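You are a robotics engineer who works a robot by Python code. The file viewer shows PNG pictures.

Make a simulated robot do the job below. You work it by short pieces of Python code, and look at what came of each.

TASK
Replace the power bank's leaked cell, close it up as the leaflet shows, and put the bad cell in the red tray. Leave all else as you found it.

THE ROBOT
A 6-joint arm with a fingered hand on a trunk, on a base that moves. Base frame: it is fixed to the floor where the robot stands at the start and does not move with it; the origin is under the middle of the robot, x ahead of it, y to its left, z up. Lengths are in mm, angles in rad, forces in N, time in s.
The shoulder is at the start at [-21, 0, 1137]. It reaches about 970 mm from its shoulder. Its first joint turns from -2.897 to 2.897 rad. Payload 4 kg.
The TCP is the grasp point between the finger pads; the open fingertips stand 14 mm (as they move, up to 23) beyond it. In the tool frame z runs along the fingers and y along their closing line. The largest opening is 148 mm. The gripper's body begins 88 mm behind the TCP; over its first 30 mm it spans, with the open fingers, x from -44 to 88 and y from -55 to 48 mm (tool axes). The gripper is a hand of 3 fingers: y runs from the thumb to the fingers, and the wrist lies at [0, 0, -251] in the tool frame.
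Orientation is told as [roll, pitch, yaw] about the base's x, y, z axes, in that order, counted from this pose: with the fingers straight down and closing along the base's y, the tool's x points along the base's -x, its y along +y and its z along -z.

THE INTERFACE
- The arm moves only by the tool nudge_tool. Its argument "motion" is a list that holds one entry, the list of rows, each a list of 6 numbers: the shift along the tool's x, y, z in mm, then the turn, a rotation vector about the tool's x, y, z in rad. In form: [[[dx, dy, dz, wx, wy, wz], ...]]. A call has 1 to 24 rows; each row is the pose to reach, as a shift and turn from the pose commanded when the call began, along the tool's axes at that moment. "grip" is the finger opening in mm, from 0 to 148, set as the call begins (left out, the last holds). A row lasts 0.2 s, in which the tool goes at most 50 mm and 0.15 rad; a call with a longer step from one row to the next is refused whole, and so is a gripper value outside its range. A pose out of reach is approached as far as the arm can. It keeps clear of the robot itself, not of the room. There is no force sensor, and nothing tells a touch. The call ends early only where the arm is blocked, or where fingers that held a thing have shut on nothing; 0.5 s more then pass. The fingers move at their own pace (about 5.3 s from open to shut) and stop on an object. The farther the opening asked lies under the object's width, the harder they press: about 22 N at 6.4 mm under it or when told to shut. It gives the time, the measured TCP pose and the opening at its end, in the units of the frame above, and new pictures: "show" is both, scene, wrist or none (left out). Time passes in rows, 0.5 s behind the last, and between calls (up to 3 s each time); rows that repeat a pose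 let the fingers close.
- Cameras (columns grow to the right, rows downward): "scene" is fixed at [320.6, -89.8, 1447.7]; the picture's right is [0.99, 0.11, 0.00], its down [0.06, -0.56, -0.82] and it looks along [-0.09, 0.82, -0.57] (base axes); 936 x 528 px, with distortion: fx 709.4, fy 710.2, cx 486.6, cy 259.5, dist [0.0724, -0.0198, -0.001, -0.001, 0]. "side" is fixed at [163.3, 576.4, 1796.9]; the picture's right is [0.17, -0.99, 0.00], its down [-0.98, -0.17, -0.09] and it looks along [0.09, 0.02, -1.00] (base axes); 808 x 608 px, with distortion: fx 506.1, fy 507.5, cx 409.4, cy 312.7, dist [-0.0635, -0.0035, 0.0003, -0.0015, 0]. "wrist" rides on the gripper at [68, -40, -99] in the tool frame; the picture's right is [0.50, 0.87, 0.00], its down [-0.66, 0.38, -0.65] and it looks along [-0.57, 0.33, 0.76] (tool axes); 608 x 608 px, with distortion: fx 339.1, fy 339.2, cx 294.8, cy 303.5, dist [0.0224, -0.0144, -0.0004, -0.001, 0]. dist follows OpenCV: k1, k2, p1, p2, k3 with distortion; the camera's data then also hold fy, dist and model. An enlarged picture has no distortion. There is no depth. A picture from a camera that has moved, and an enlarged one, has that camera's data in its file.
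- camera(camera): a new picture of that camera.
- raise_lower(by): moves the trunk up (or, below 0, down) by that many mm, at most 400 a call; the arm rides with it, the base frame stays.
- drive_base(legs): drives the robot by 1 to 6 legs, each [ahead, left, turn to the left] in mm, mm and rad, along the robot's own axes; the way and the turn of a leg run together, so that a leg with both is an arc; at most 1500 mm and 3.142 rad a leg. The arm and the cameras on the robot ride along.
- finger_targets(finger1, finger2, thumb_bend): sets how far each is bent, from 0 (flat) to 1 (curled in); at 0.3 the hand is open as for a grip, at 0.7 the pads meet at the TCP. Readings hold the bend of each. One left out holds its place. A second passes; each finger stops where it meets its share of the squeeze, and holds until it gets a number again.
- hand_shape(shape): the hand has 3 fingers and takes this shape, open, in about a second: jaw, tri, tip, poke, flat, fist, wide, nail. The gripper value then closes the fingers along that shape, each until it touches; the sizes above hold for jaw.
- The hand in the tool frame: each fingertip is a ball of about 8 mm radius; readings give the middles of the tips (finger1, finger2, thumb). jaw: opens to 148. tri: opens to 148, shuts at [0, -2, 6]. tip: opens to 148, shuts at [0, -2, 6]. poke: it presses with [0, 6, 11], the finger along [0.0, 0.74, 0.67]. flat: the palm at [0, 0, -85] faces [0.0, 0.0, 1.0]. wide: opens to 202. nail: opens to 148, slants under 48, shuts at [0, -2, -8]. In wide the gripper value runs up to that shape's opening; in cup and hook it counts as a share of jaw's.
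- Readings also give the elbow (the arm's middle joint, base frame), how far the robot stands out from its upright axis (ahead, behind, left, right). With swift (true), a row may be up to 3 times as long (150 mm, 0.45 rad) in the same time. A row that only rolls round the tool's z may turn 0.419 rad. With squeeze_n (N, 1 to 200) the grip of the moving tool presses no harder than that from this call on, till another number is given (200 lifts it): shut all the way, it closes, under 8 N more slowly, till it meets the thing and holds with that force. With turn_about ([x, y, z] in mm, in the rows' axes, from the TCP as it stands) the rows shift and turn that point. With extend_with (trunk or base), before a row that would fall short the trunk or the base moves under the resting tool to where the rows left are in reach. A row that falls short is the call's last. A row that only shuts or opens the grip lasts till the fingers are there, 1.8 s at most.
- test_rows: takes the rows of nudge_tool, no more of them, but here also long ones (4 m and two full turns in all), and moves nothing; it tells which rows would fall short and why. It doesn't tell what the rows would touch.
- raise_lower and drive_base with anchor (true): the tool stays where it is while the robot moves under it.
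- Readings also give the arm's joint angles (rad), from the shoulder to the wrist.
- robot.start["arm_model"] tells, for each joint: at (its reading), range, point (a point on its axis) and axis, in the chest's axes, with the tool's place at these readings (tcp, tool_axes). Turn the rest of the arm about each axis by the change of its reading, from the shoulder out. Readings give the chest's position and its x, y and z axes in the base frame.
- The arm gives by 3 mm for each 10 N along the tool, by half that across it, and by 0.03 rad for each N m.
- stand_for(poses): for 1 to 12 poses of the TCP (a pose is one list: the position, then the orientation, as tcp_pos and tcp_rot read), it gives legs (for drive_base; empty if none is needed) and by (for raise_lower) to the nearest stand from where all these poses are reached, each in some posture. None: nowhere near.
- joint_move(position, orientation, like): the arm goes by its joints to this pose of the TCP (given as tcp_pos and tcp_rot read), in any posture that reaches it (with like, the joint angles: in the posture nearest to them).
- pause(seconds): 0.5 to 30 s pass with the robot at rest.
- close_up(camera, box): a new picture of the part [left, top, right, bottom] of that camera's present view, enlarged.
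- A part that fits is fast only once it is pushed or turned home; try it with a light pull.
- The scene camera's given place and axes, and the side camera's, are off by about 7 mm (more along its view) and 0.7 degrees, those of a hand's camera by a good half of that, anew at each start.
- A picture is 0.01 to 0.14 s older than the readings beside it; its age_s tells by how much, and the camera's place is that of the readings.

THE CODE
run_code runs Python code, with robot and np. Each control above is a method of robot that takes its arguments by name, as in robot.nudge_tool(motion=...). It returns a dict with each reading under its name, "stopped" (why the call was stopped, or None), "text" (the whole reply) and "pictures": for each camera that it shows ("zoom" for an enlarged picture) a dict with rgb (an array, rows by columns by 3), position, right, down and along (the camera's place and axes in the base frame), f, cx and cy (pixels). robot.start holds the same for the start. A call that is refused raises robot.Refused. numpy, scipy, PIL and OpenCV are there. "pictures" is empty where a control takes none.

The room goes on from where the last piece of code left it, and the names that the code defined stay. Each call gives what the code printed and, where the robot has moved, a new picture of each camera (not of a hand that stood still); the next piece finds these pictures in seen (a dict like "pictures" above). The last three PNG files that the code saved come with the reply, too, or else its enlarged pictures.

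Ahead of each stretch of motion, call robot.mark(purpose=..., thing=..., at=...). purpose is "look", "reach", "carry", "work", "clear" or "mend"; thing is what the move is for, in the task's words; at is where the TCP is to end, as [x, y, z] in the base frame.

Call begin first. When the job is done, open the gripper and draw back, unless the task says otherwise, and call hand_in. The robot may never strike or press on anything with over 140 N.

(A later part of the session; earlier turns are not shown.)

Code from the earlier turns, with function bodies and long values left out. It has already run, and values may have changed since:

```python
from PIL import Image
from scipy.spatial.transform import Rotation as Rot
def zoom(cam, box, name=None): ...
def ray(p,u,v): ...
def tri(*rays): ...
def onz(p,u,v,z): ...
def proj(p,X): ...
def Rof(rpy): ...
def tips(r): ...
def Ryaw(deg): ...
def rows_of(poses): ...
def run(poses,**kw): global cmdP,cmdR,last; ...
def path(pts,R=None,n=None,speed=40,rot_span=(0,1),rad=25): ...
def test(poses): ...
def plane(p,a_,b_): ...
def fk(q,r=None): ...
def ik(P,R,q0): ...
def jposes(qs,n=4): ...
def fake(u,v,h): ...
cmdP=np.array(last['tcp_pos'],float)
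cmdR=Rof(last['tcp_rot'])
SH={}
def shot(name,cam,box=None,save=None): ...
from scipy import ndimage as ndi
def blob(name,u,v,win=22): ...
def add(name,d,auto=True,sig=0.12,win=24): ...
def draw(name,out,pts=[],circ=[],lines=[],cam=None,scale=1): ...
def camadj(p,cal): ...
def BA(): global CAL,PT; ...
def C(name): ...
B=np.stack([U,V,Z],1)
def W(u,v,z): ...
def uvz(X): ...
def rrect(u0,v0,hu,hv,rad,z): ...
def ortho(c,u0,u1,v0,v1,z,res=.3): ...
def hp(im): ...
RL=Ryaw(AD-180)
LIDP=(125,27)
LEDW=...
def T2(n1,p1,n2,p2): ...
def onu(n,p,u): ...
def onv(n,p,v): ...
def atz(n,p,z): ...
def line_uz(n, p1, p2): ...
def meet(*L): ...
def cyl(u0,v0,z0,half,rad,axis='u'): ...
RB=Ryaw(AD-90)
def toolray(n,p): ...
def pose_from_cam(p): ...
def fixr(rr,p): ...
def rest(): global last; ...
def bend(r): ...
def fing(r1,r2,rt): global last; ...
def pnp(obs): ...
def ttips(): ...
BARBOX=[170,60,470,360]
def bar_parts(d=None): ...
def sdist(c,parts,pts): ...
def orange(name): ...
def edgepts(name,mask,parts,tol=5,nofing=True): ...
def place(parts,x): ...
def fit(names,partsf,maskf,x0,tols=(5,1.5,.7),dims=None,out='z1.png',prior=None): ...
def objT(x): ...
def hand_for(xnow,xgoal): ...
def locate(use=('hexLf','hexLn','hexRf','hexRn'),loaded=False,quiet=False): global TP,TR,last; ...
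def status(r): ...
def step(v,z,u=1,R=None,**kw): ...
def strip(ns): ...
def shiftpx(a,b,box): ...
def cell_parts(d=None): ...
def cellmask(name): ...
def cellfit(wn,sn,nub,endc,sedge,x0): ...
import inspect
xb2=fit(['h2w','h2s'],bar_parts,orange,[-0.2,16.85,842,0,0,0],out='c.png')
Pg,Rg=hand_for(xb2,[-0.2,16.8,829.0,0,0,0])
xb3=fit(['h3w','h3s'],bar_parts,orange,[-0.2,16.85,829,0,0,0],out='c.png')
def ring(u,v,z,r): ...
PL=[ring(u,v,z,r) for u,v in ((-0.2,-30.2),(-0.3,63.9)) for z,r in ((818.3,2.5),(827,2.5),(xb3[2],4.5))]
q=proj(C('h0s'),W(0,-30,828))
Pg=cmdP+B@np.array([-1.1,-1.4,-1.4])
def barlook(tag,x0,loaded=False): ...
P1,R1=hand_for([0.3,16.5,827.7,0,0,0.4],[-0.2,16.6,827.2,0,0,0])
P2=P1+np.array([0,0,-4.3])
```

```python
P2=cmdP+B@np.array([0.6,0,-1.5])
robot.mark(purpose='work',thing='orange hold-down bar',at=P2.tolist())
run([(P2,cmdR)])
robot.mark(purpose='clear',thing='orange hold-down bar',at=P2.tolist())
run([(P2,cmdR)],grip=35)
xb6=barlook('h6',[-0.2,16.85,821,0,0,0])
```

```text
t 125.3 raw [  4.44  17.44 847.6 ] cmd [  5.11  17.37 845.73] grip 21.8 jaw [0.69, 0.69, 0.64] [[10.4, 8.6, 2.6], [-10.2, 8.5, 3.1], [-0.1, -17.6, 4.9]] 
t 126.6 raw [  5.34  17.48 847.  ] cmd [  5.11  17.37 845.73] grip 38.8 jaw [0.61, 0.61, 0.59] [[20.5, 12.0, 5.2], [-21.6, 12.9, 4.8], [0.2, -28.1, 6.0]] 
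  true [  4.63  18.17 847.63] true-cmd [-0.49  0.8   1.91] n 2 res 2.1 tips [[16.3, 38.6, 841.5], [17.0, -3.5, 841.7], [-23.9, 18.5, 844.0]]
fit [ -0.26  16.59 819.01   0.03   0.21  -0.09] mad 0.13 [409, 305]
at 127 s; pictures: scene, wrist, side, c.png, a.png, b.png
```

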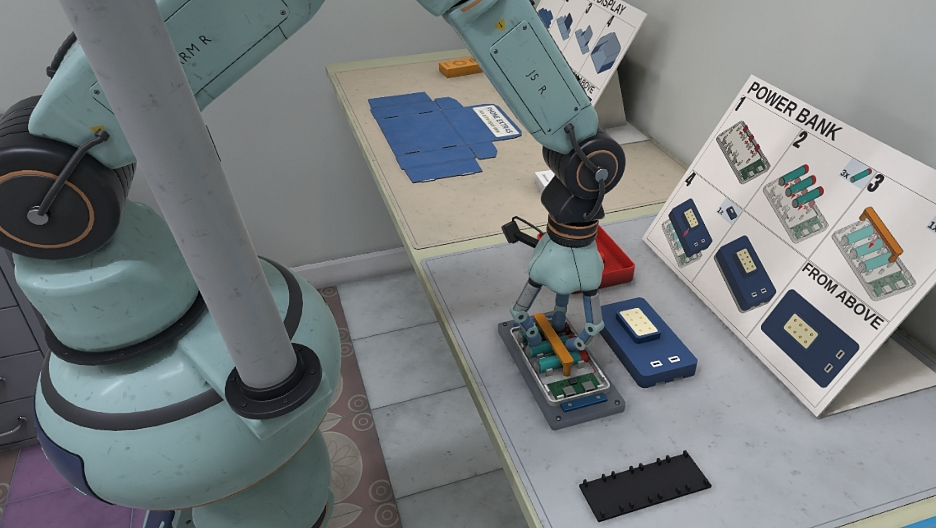

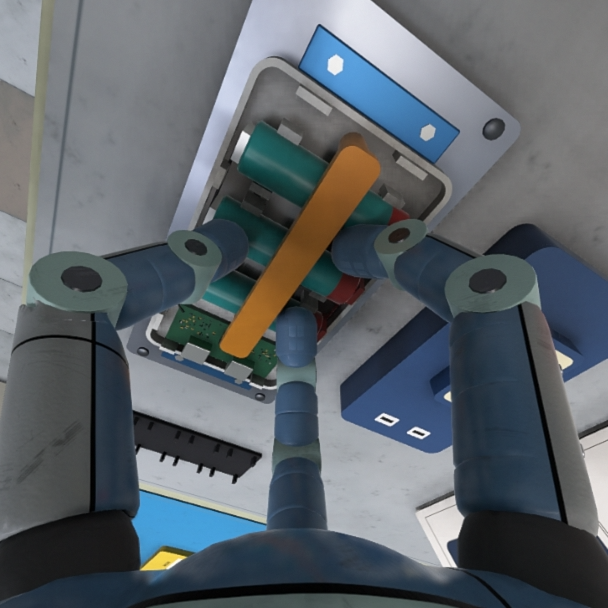

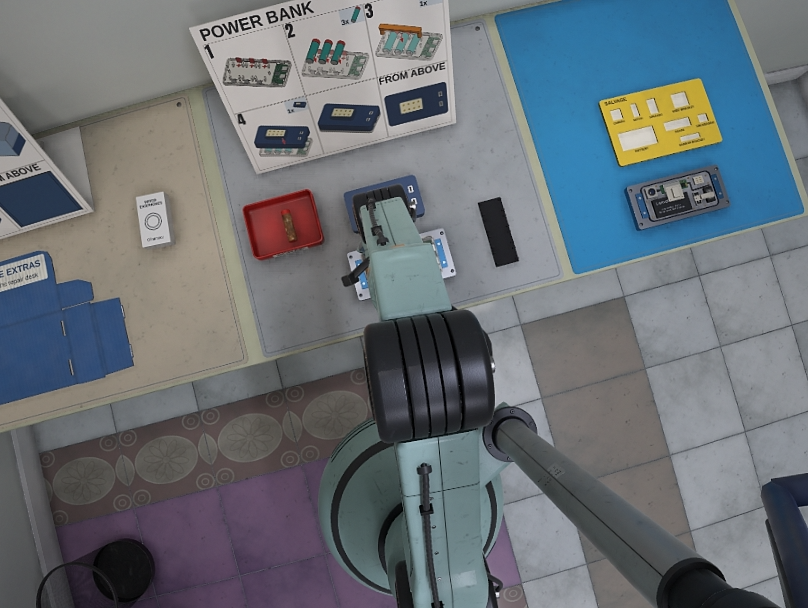

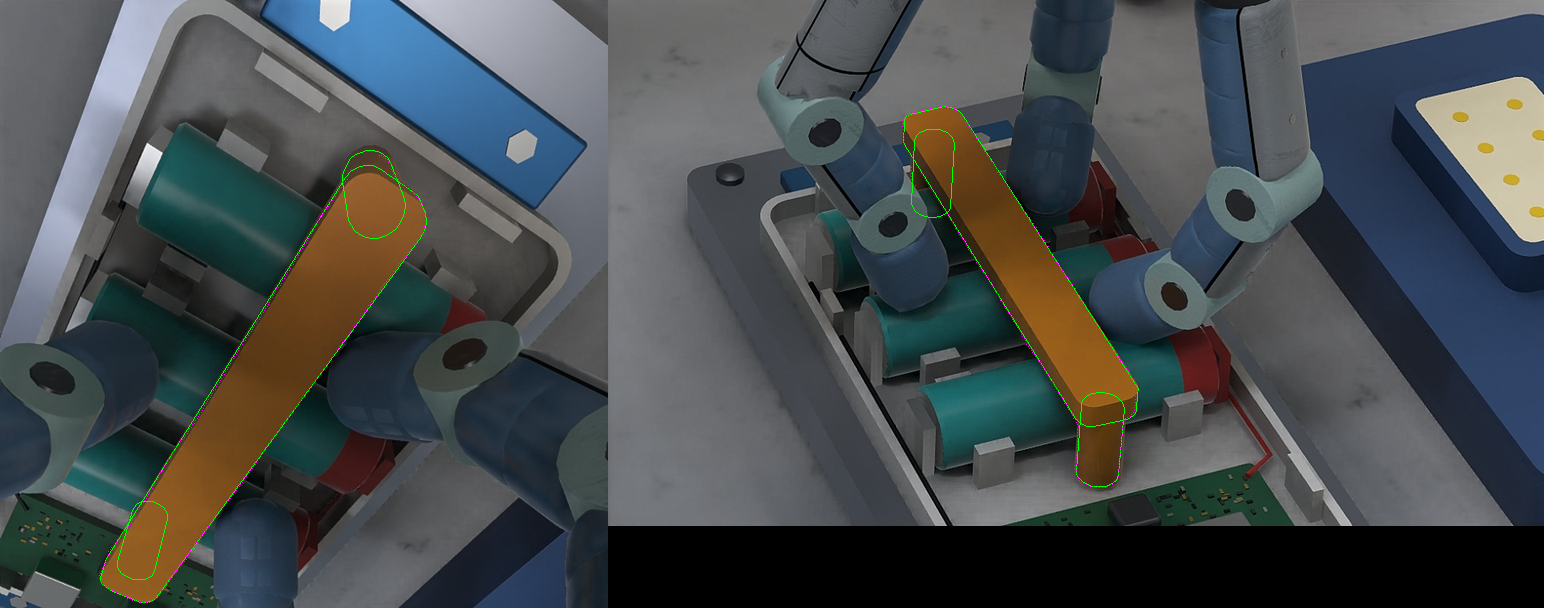

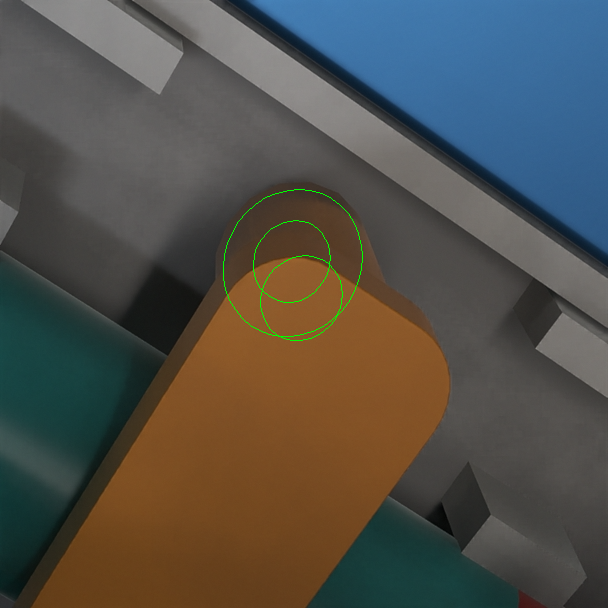

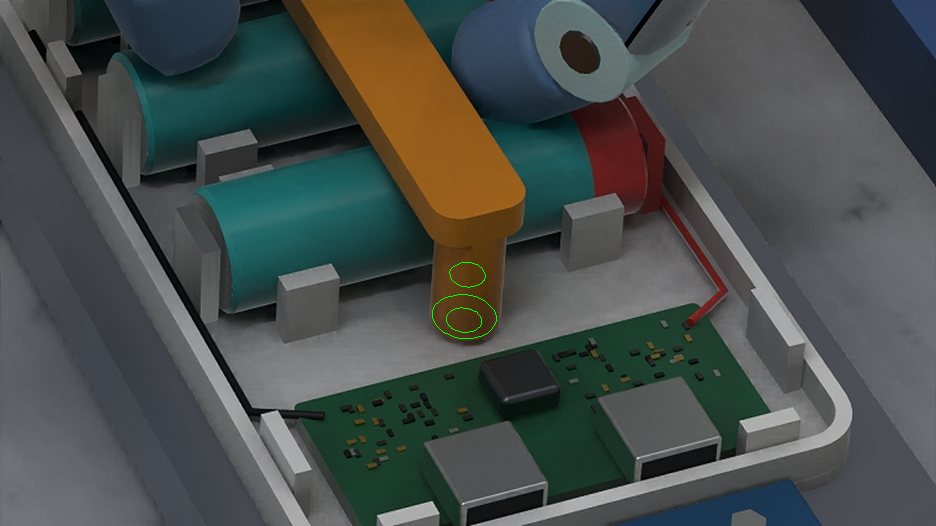

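```python
def cmp(ref,name,cam,box,out):
    shot(name,cam,box)
    a=SH[ref]['rgb'].astype(float);b=SH[name]['rgb'].astype(float)
    d=np.clip(128+(b*a.mean()/b.mean()-a)*2,0,255)
    Image.fromarray(np.vstack([np.hstack([a,b]),np.hstack([d,(a+b)/2])]).astype(np.uint8)).save(out)
cmp('s6z','h6c','scene',[485,305,641,393],'a.png')
pr=lambda x:np.r_[(x[1]-16.7)/.02,x[3]/.05]
x_ref=fit(['s6z'],bar_parts,orange,[-0.1,16.7,818.3,0,0,0],prior=pr,out=None)
x_now=fit(['h6c'],bar_parts,orange,[-0.1,16.7,818.3,0,0,0],prior=pr,out=None)
```

```text
fit [ -0.09  16.7  818.05   0.     0.11  -0.01] mad 0.112 [315]
fit [ -0.3   16.7  819.09   0.     0.07  -0.02] mad 0.105 [302]
at 127 s; pictures: a.png
```

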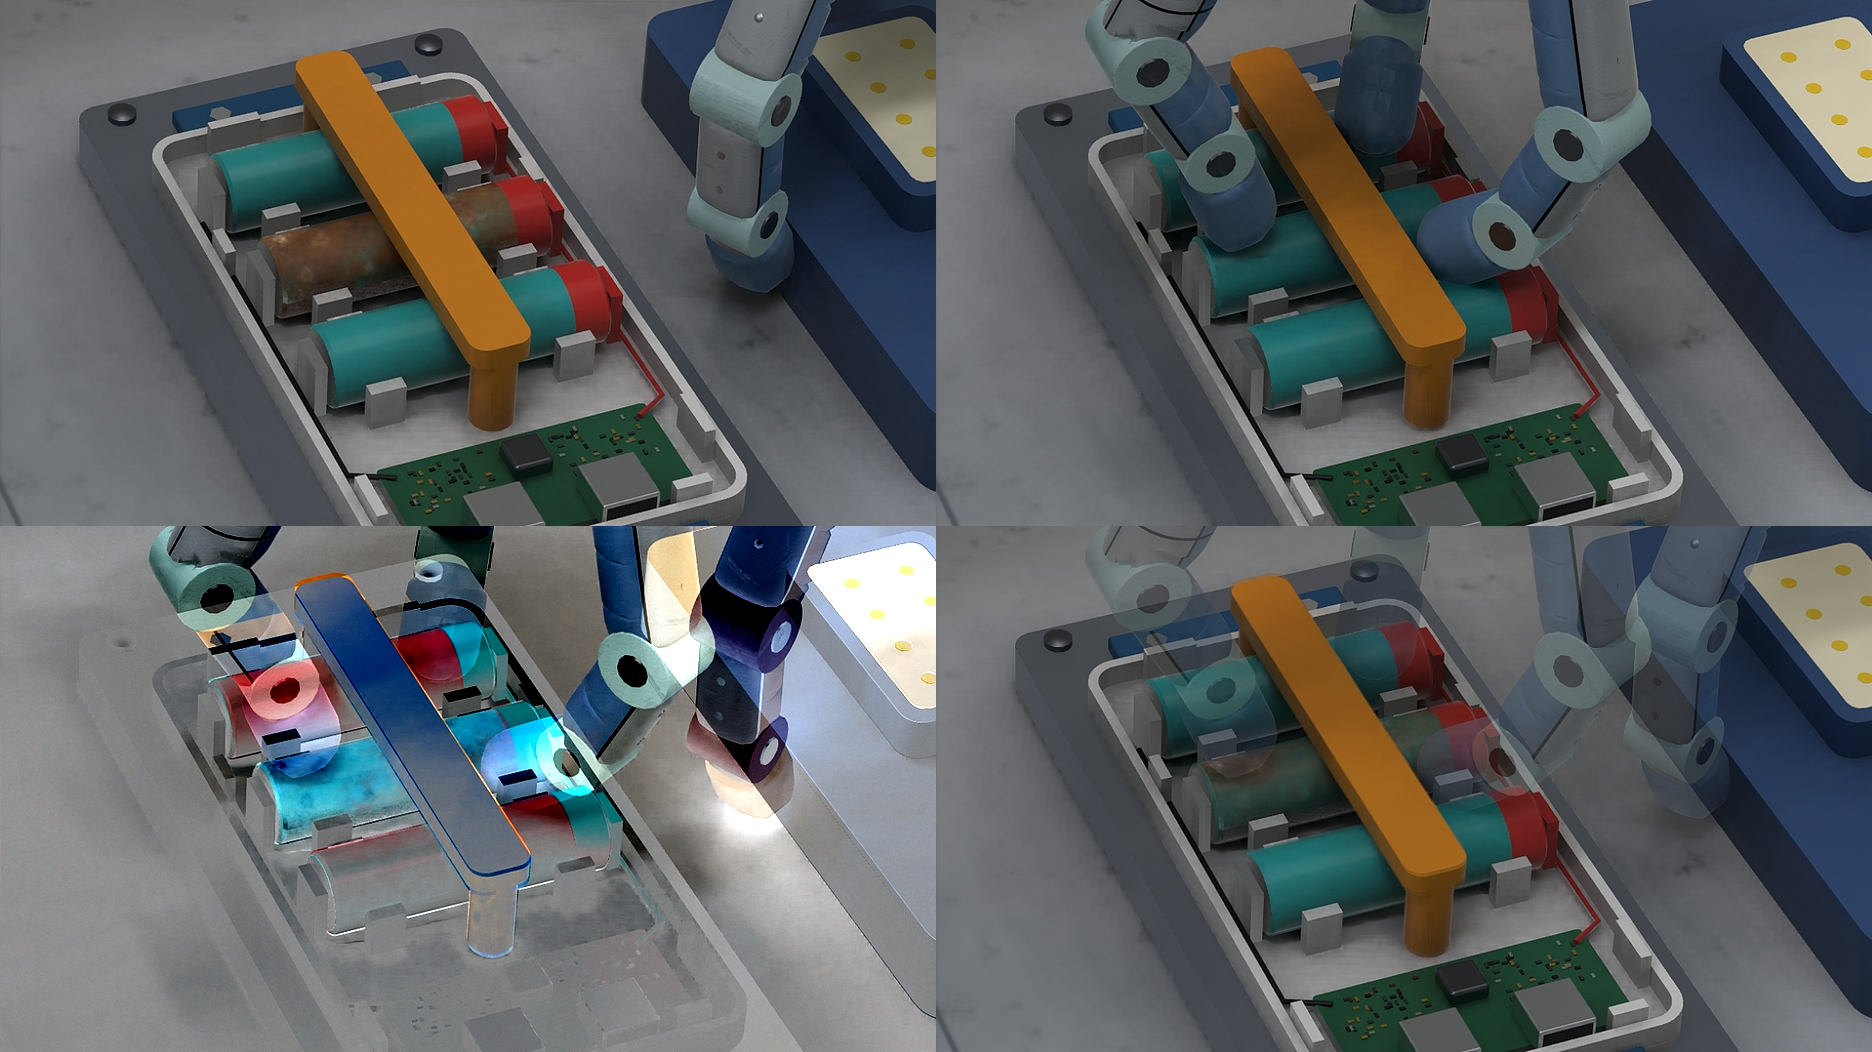

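```python
u0=uvz(cmdP)
Pa=W(-12.6,16.2,858.0)
robot.mark(purpose='reach',thing='orange hold-down bar',at=Pa.tolist())
ps=path([W(u0[0],u0[1],862),W(-12.6,16.2,862),Pa],RB,speed=9,rad=6)
run(ps,squeeze_n=200)
locate()
t=uvz(ttips()); mid=t[:2].mean(0); print(mid)
Pp=cmdP+B@np.array([0.2-mid[0],16.8-mid[1],(842.3+8)-mid[2]-8.0])
print(uvz(Pp))
if abs(mid[0])<3 and abs(mid[1]-16.8)<3:
    robot.mark(purpose='work',thing='orange hold-down bar',at=Pp.tolist())
    run(path([Pp],n=5))
    locate(loaded=True)
cmp('s6z','h7c','scene',[485,305,641,393],'a.png')
x_now=fit(['h7c'],bar_parts,orange,[-0.1,16.7,818.3,0,0,0],prior=pr,out=None)
```

```text
t 128.5 raw [-13.09  15.9  857.4 ] cmd [-12.6  16.2 858. ] grip 32.6 jaw [0.6, 0.61, 0.61] [[22.5, 12.7, 6.1], [-22.0, 13.2, 6.4], [-0.1, -24.2, 6.2]] 
  true [-13.6   17.31 859.13] true-cmd [-1.    1.11  1.13] n 2 res 1.6 tips [[-1.0, 39.8, 852.9], [-0.3, -4.7, 852.8], [-37.8, 17.1, 853.0]]
[ -0.65  17.58 852.87]
[-11.75  15.42 847.43]
t 129.7 raw [-12.2   15.93 854.8 ] cmd [-11.75  15.42 847.43] grip 35.7 jaw [0.61, 0.61, 0.61] [[22.5, 12.1, 4.5], [-23.0, 12.4, 5.4], [-0.1, -24.2, 6.2]] 
  true [-12.17  16.92 855.16] true-cmd [-0.43  1.5   7.72] n 2 res 0.6 tips [[-0.1, 39.5, 850.7], [0.4, -6.0, 849.9], [-36.3, 16.7, 848.7]]
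fit [ -0.02  16.7  818.01   0.    -0.11  -0.05] mad 0.104 [263]
at 130 s; pictures: scene, wrist, side, a.png
```

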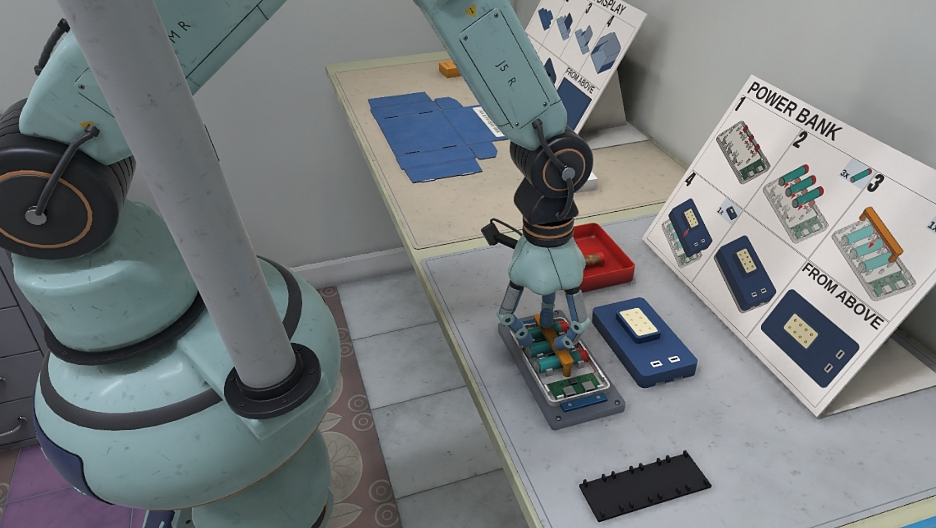

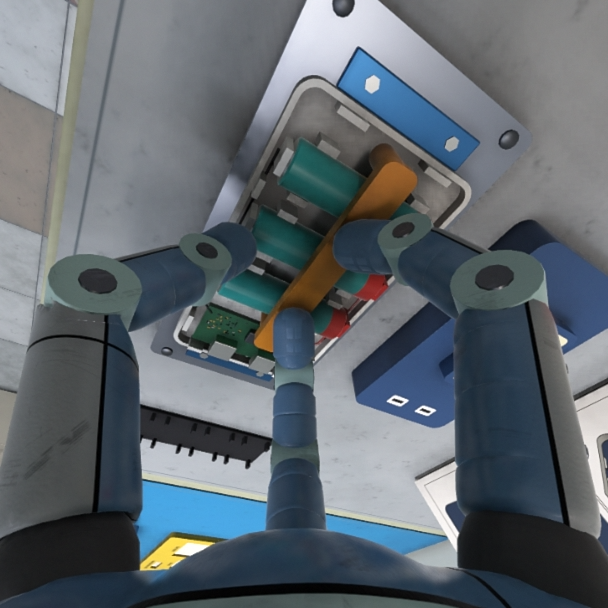

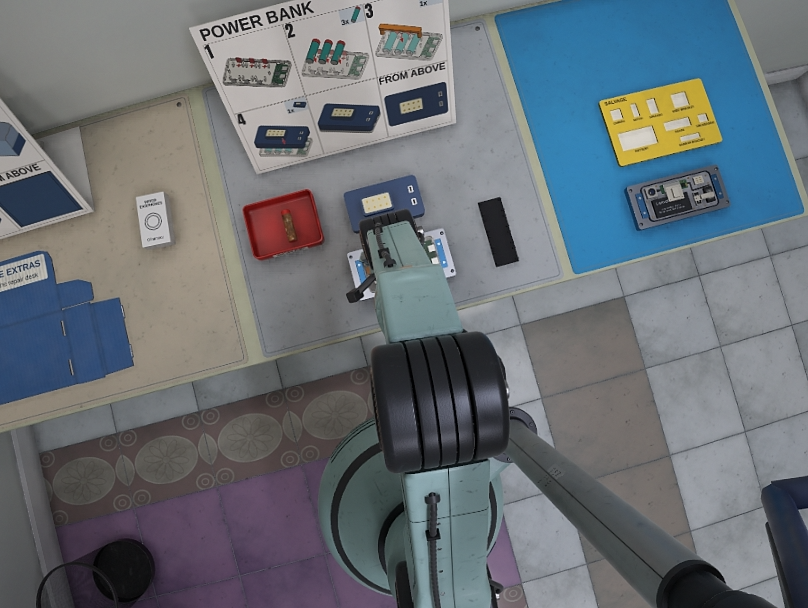

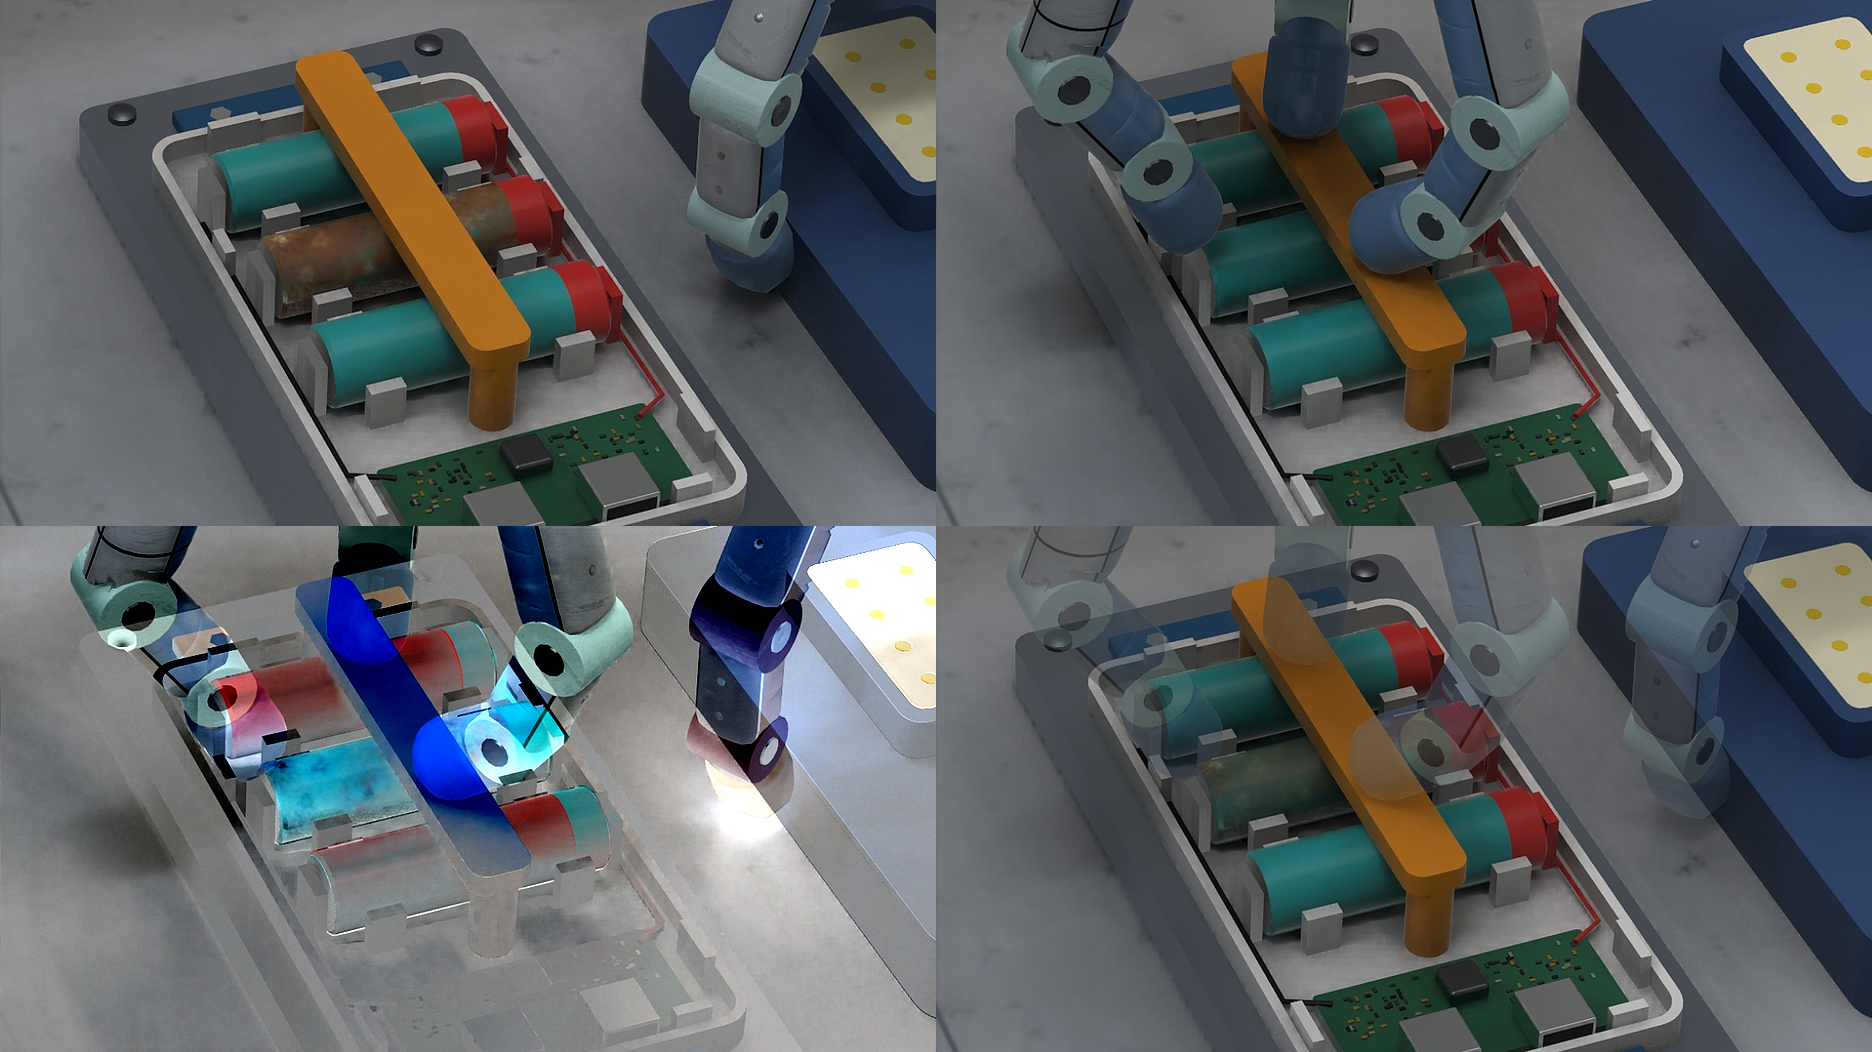

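```python
u0=uvz(cmdP)
Pa=W(u0[0],u0[1],872)
robot.mark(purpose='clear',thing='orange hold-down bar',at=Pa.tolist())
run(path([Pa],speed=12))
cmp('s6z','h8c','scene',[485,305,641,393],'a.png')
x_now=fit(['h8c'],bar_parts,orange,[-0.1,16.7,818.3,0,0,0],prior=pr,out=None)
locate()
shot('h8w','wrist',[220,70,520,370],'b.png')
x=fit(['h8w','h8c'],bar_parts,orange,[-0.1,16.7,818.3,0,0,0],out=None)
shot('leaf','side',[180,0,460,180],'c.png')
print(uvz(LIDP)); print(LEDW); print({k:uvz(v).round(1).tolist() for k,v in PT.items()})
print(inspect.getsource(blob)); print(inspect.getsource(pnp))
```

```text
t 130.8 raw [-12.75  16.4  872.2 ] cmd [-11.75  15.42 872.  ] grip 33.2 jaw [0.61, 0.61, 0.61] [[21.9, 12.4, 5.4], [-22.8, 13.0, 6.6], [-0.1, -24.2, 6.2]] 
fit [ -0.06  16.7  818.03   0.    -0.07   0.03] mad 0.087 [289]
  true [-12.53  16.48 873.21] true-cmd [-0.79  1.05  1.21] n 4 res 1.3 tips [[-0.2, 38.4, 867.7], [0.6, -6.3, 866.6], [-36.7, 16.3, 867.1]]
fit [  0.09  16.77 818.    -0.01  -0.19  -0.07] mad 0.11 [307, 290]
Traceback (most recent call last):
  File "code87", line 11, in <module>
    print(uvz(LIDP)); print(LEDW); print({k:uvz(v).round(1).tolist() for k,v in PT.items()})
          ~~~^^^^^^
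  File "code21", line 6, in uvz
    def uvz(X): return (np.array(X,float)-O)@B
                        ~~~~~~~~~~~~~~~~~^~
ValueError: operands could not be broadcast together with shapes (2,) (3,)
at 131 s; pictures: scene, wrist, side, a.png, b.png, c.png
```

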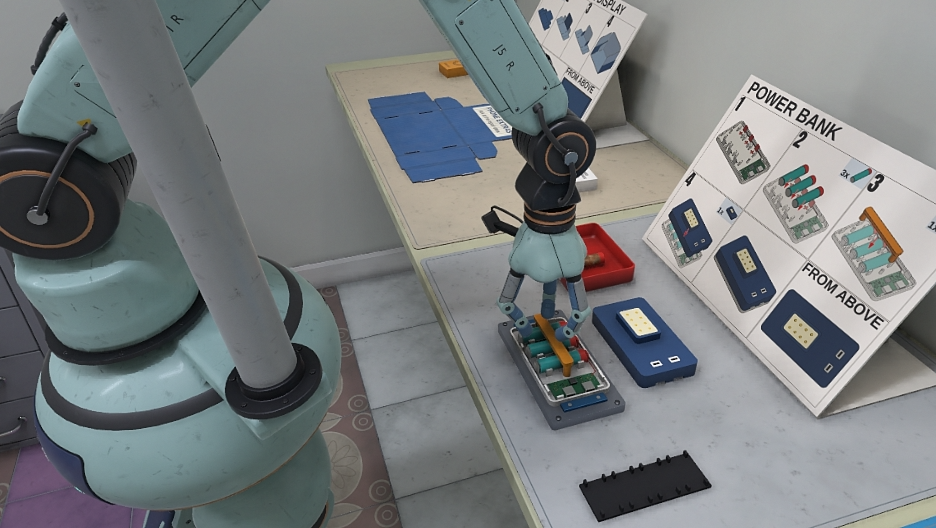

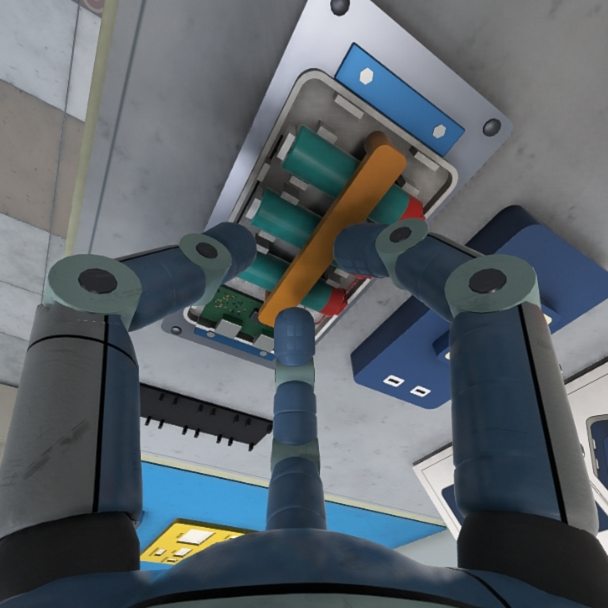

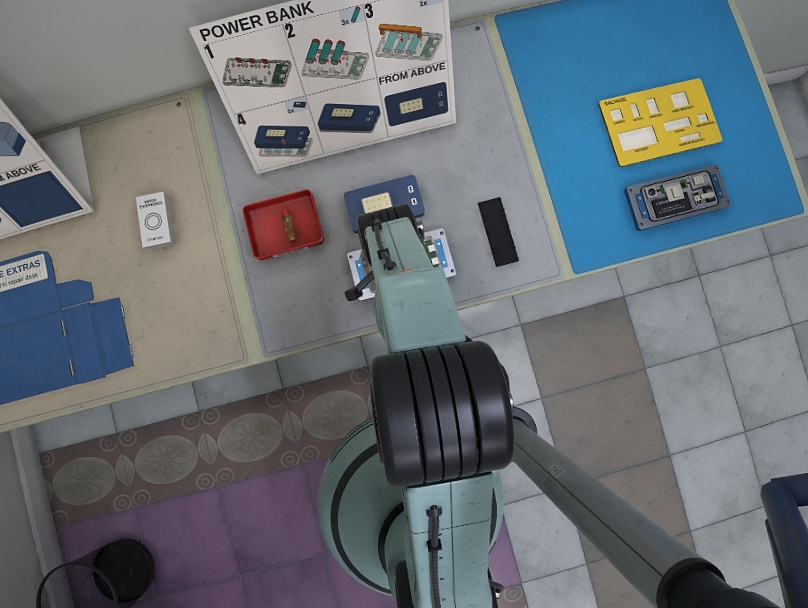

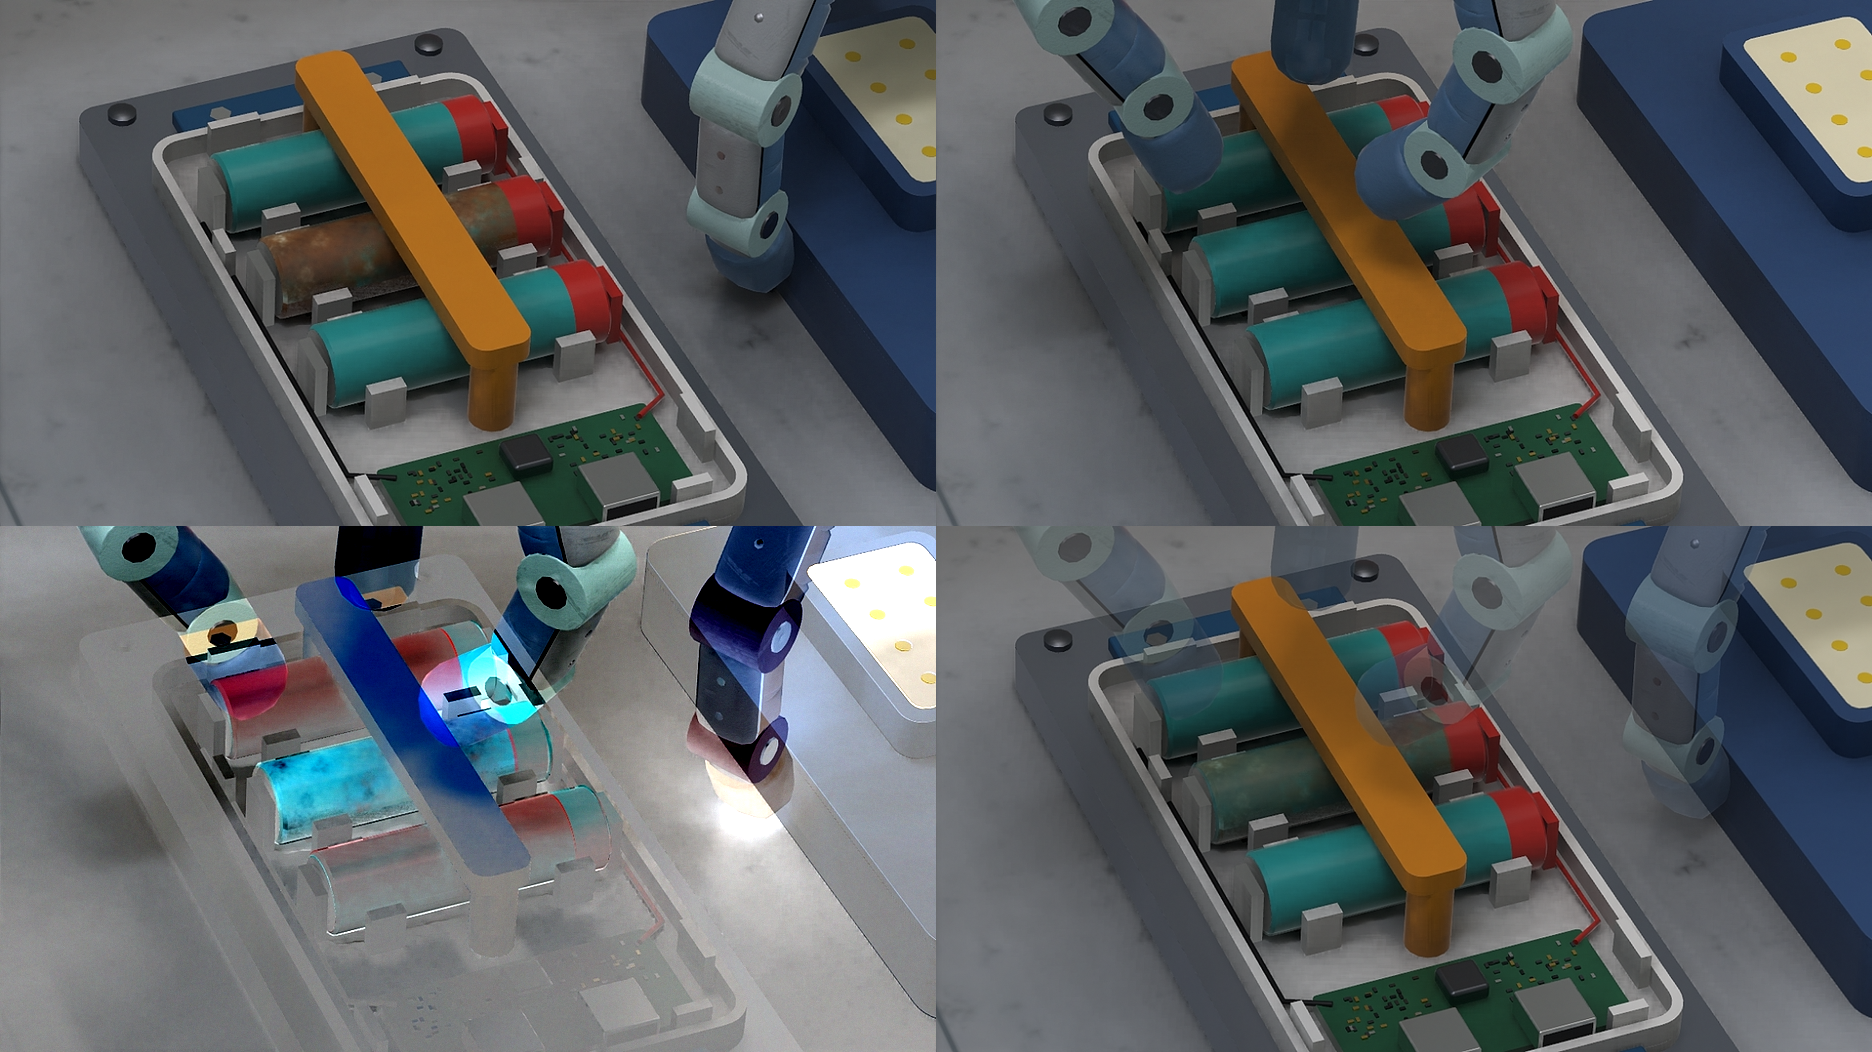

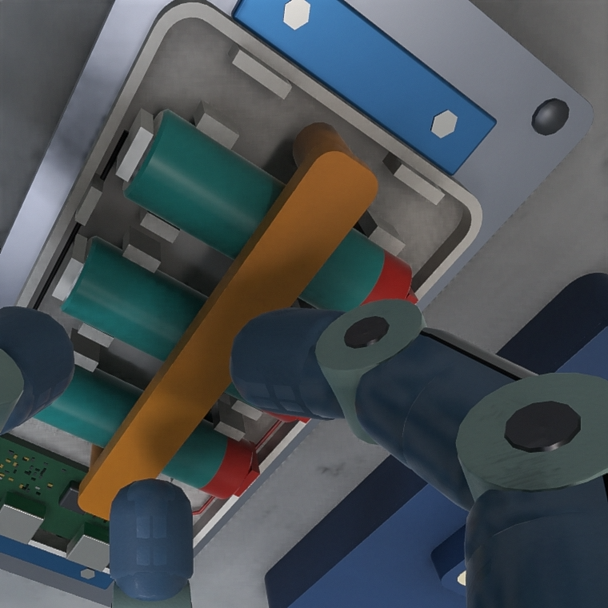

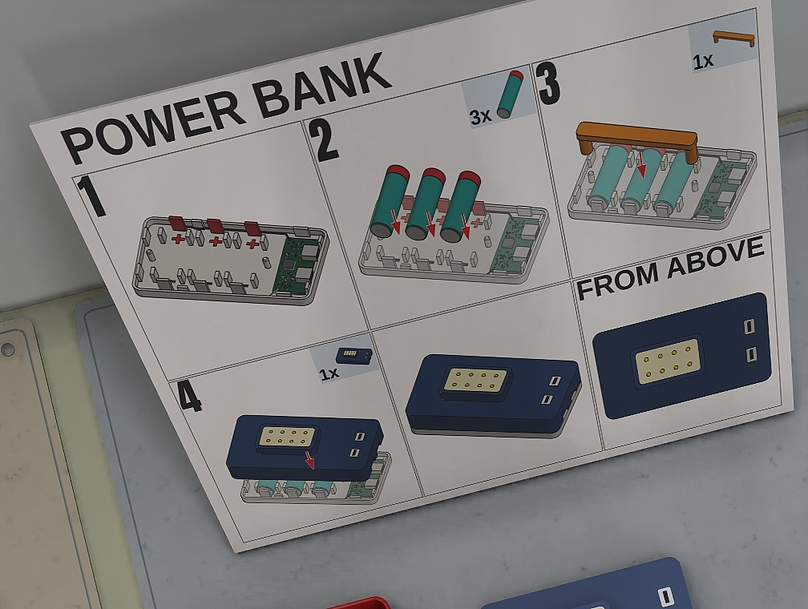

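```python
print(LIDP); print(LEDW); print({k:uvz(v).round(1).tolist() for k,v in PT.items()})
def celledge(name,v0,u=-17):
    c=C(name); X=W(u,v0,827.1)
    a=X-c['position'];a/=np.linalg.norm(a); e=np.cross(B[:,0],a); e/=np.linalg.norm(e); e*=np.sign(e[2])
    s=np.arange(-13,13,.05); im=SH[name]['rgb'].astype(float); prof=0
    for du in np.linspace(-2,2,9):
        q=proj(c,X+B[:,0]*du+s[:,None]*e)
        if q.min()<0 or q[:,0].max()>im.shape[1]-1 or q[:,1].max()>im.shape[0]-1: return None
        prof=prof+np.stack([ndi.map_coordinates(im[...,k],[q[:,1],q[:,0]],order=1) for k in range(3)],1)/9
    g=(prof[:,1]-prof[:,0])/(prof[:,1]+3); m=g>.25
    i=len(s)//2
    if not m[i]: return None
    lo=i;hi=i
    while lo>0 and m[lo]: lo-=1
    while hi<len(s)-1 and m[hi]: hi+=1
    return round(s[lo],2),round(s[hi],2)
for k,p in SH.items():
    if p['cam']=='scene' and p['f']>2000:
        try:
            r=celledge(k,-13.3,-11)
            if r: print(k,p['key'],int(p['f']),r)
        except Exception as e: pass
```

```text
(125, 27)
{'Lf0': (157, 54), 'Lf1': (212, 78), 'Lf2': (265, 101), 'Lf3': (313, 123), 'Ln0': (121, 103), 'Ln1': (175, 124), 'Ln2': (225, 144), 'Ln3': (272, 162), 'usbn': (420, 211), 'usbf': (500, 153)}
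{'Lf0': [6.8, 31.9, 855.7], 'Lf1': [6.9, 19.9, 855.7], 'Lf2': [6.9, 7.9, 855.7], 'Lf3': [6.9, -4.1, 855.7], 'Ln0': [-7.2, 31.9, 855.6], 'Ln1': [-7.1, 19.9, 855.6], 'Ln2': [-7.1, 7.9, 855.7], 'Ln3': [-7.1, -4.1, 855.6], 'hexLf': [18.9, 81.0, 820.2], 'hexLn': [-19.1, 81.0, 820.2], 'hexRf': [19.1, -80.9, 820.2], 'hexRn': [-18.8, -81.0, 820.1], 'nub': [-34.8, -172.5, 816.7], 'scLf': [39.0, 93.1, 816.3], 'scLn': [-39.0, 92.8, 816.4], 'scRf': [39.0, -92.8, 816.5], 'scRn': [-39.0, -93.1, 816.4], 'usbf': [13.0, -58.0, 845.0], 'usbn': [-13.0, -58.1, 845.0]}
ref_sf 4.4 4249 (np.float64(-13.0), np.float64(12.95))
ref_sn 4.4 4253 (np.float64(-13.0), np.float64(12.95))
ref_s 4.4 2659 (np.float64(-13.0), np.float64(12.95))
s4 20.5 2659 (np.float64(-13.0), np.float64(12.95))
s5 22.9 2372 (np.float64(-13.0), np.float64(12.95))
s6 25.3 2659 (np.float64(-8.15), np.float64(9.6))
s6z 25.3 4249 (np.float64(-8.25), np.float64(9.3))
s8 31.3 3698 (np.float64(-8.25), np.float64(9.2))
s9 33.7 4249 (np.float64(-8.3), np.float64(9.05))
s10 35.0 4249 (np.float64(-8.0), np.float64(9.55))
s11 35.9 4249 (np.float64(-8.0), np.float64(9.45))
s12 38.1 3700 (np.float64(-8.1), np.float64(9.7))
s14b 41.8 4249 (np.float64(-8.2), np.float64(9.7))
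s17 48.9 4249 (np.float64(-8.15), np.float64(9.5))
s18 50.4 4249 (np.float64(-8.75), np.float64(8.85))
s19 51.2 4249 (np.float64(-8.7), np.float64(12.95))
s20 53.0 4249 (np.float64(-8.75), np.float64(8.9))
s20b 53.0 4249 (np.float64(-8.7), np.float64(8.85))
s21 55.7 4249 (np.float64(-8.8), np.float64(12.95))
s22 56.8 4249 (np.float64(-8.85), np.float64(12.95))
s23 58.4 4249 (np.float64(-8.85), np.float64(12.95))
s24 59.7 4249 (np.float64(-8.25), np.float64(9.3))
s25 63.4 4249 (np.float64(-9.0), np.float64(12.95))
s26 64.9 4249 (np.float64(-8.75), np.float64(8.95))
s27 68.4 4249 (np.float64(-9.0), np.float64(12.95))
s101 68.9 4249 (np.float64(-8.95), np.float64(12.95))
s28 69.9 4249 (np.float64(-8.9), np.float64(12.95))
s102 70.5 4249 (np.float64(-8.9), np.float64(12.95))
s103 71.2 4249 (np.float64(-8.9), np.float64(8.9))
s29 72.4 4249 (np.float64(-8.9), np.float64(8.65))
s39 98.7 4249 (np.float64(-8.9), np.float64(8.6))
s40 99.8 4249 (np.float64(-8.9), np.float64(12.8))
s41 101.1 4249 (np.float64(-9.0), np.float64(12.95))
s42 102.4 4249 (np.float64(-9.0), np.float64(12.95))
s43 104.4 4249 (np.float64(-7.05), np.float64(11.4))
s43z 104.4 5340 (np.float64(-7.0), np.float64(12.05))
s44z 106.5 5340 (np.float64(-8.9), np.float64(12.95))
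s45 107.9 4249 (np.float64(-8.95), np.float64(12.95))
s46 109.0 4249 (np.float64(-8.8), np.float64(9.1))
s47 113.3 4249 (np.float64(-8.15), np.float64(9.5))
s48b 116.6 4249 (np.float64(-8.8), np.float64(9.15))
h0b 116.6 2659 (np.float64(-8.65), np.float64(9.45))
h2s 122.3 4249 (np.float64(-8.75), np.float64(8.95))
h3s 123.4 4249 (np.float64(-8.75), np.float64(8.9))
h3sz 123.4 6401 (np.float64(-8.65), np.float64(8.9))
h4s 124.0 4249 (np.float64(-8.7), np.float64(8.95))
h4sz 124.0 6401 (np.float64(-8.7), np.float64(8.9))
h5s 124.9 4249 (np.float64(-8.65), np.float64(8.95))
h5sz 124.9 6401 (np.float64(-8.65), np.float64(8.9))
h6s 126.6 4249 (np.float64(-8.65), np.float64(8.9))
h6sz 126.6 6401 (np.float64(-8.6), np.float64(8.9))
h6c 126.6 4249 (np.float64(-8.65), np.float64(8.95))
h7c 129.7 4249 (np.float64(-8.6), np.float64(9.0))
h8c 130.8 4249 (np.float64(-8.6), np.float64(8.95))
at 131 s; pictures: none, as the robot has not moved
```

```python
Ph=W(125,27,846)
ps=path([W(5,16,888),W(125,27,884),Ph],RL,n=17,rad=25,rot_span=(0,.88))
print(len(ps),test(ps)); print(np.abs(np.diff(np.array(rows_of(ps))[:,5])).max())
robot.mark(purpose='reach',thing='power bank cover',at=Ph.tolist())
run(ps,grip=112)
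locate()
shot('k0w','wrist')
LK=list(LEDW)
off=B@np.array([125,1.6,-20.5])
draw('k0w','a.png',pts=[PT[k]+off for k in LK],scale=2)
shot('k0s','scene',[560,290,740,392])
draw('k0s','b.png',pts=[PT[k]+off for k in LK])
```

```text
17 every row is in reach
0.13999967261986646
t 134.5 raw [123.93  27.66 844.8 ] cmd [125.  27. 846.] grip 111.9 jaw [0.4, 0.4, 0.4] [[56.3, 32.1, 5.7], [-55.1, 32.2, 6.6], [-0.2, -64.2, 6.3]] 
  true [123.69  27.52 847.03] true-cmd [-1.31  0.52  1.03] n 2 res 0.5 tips [[180.0, -4.5, 841.1], [68.6, -4.8, 840.6], [123.4, 91.7, 840.8]]
at 135 s; pictures: scene, wrist, side, a.png, b.png
```

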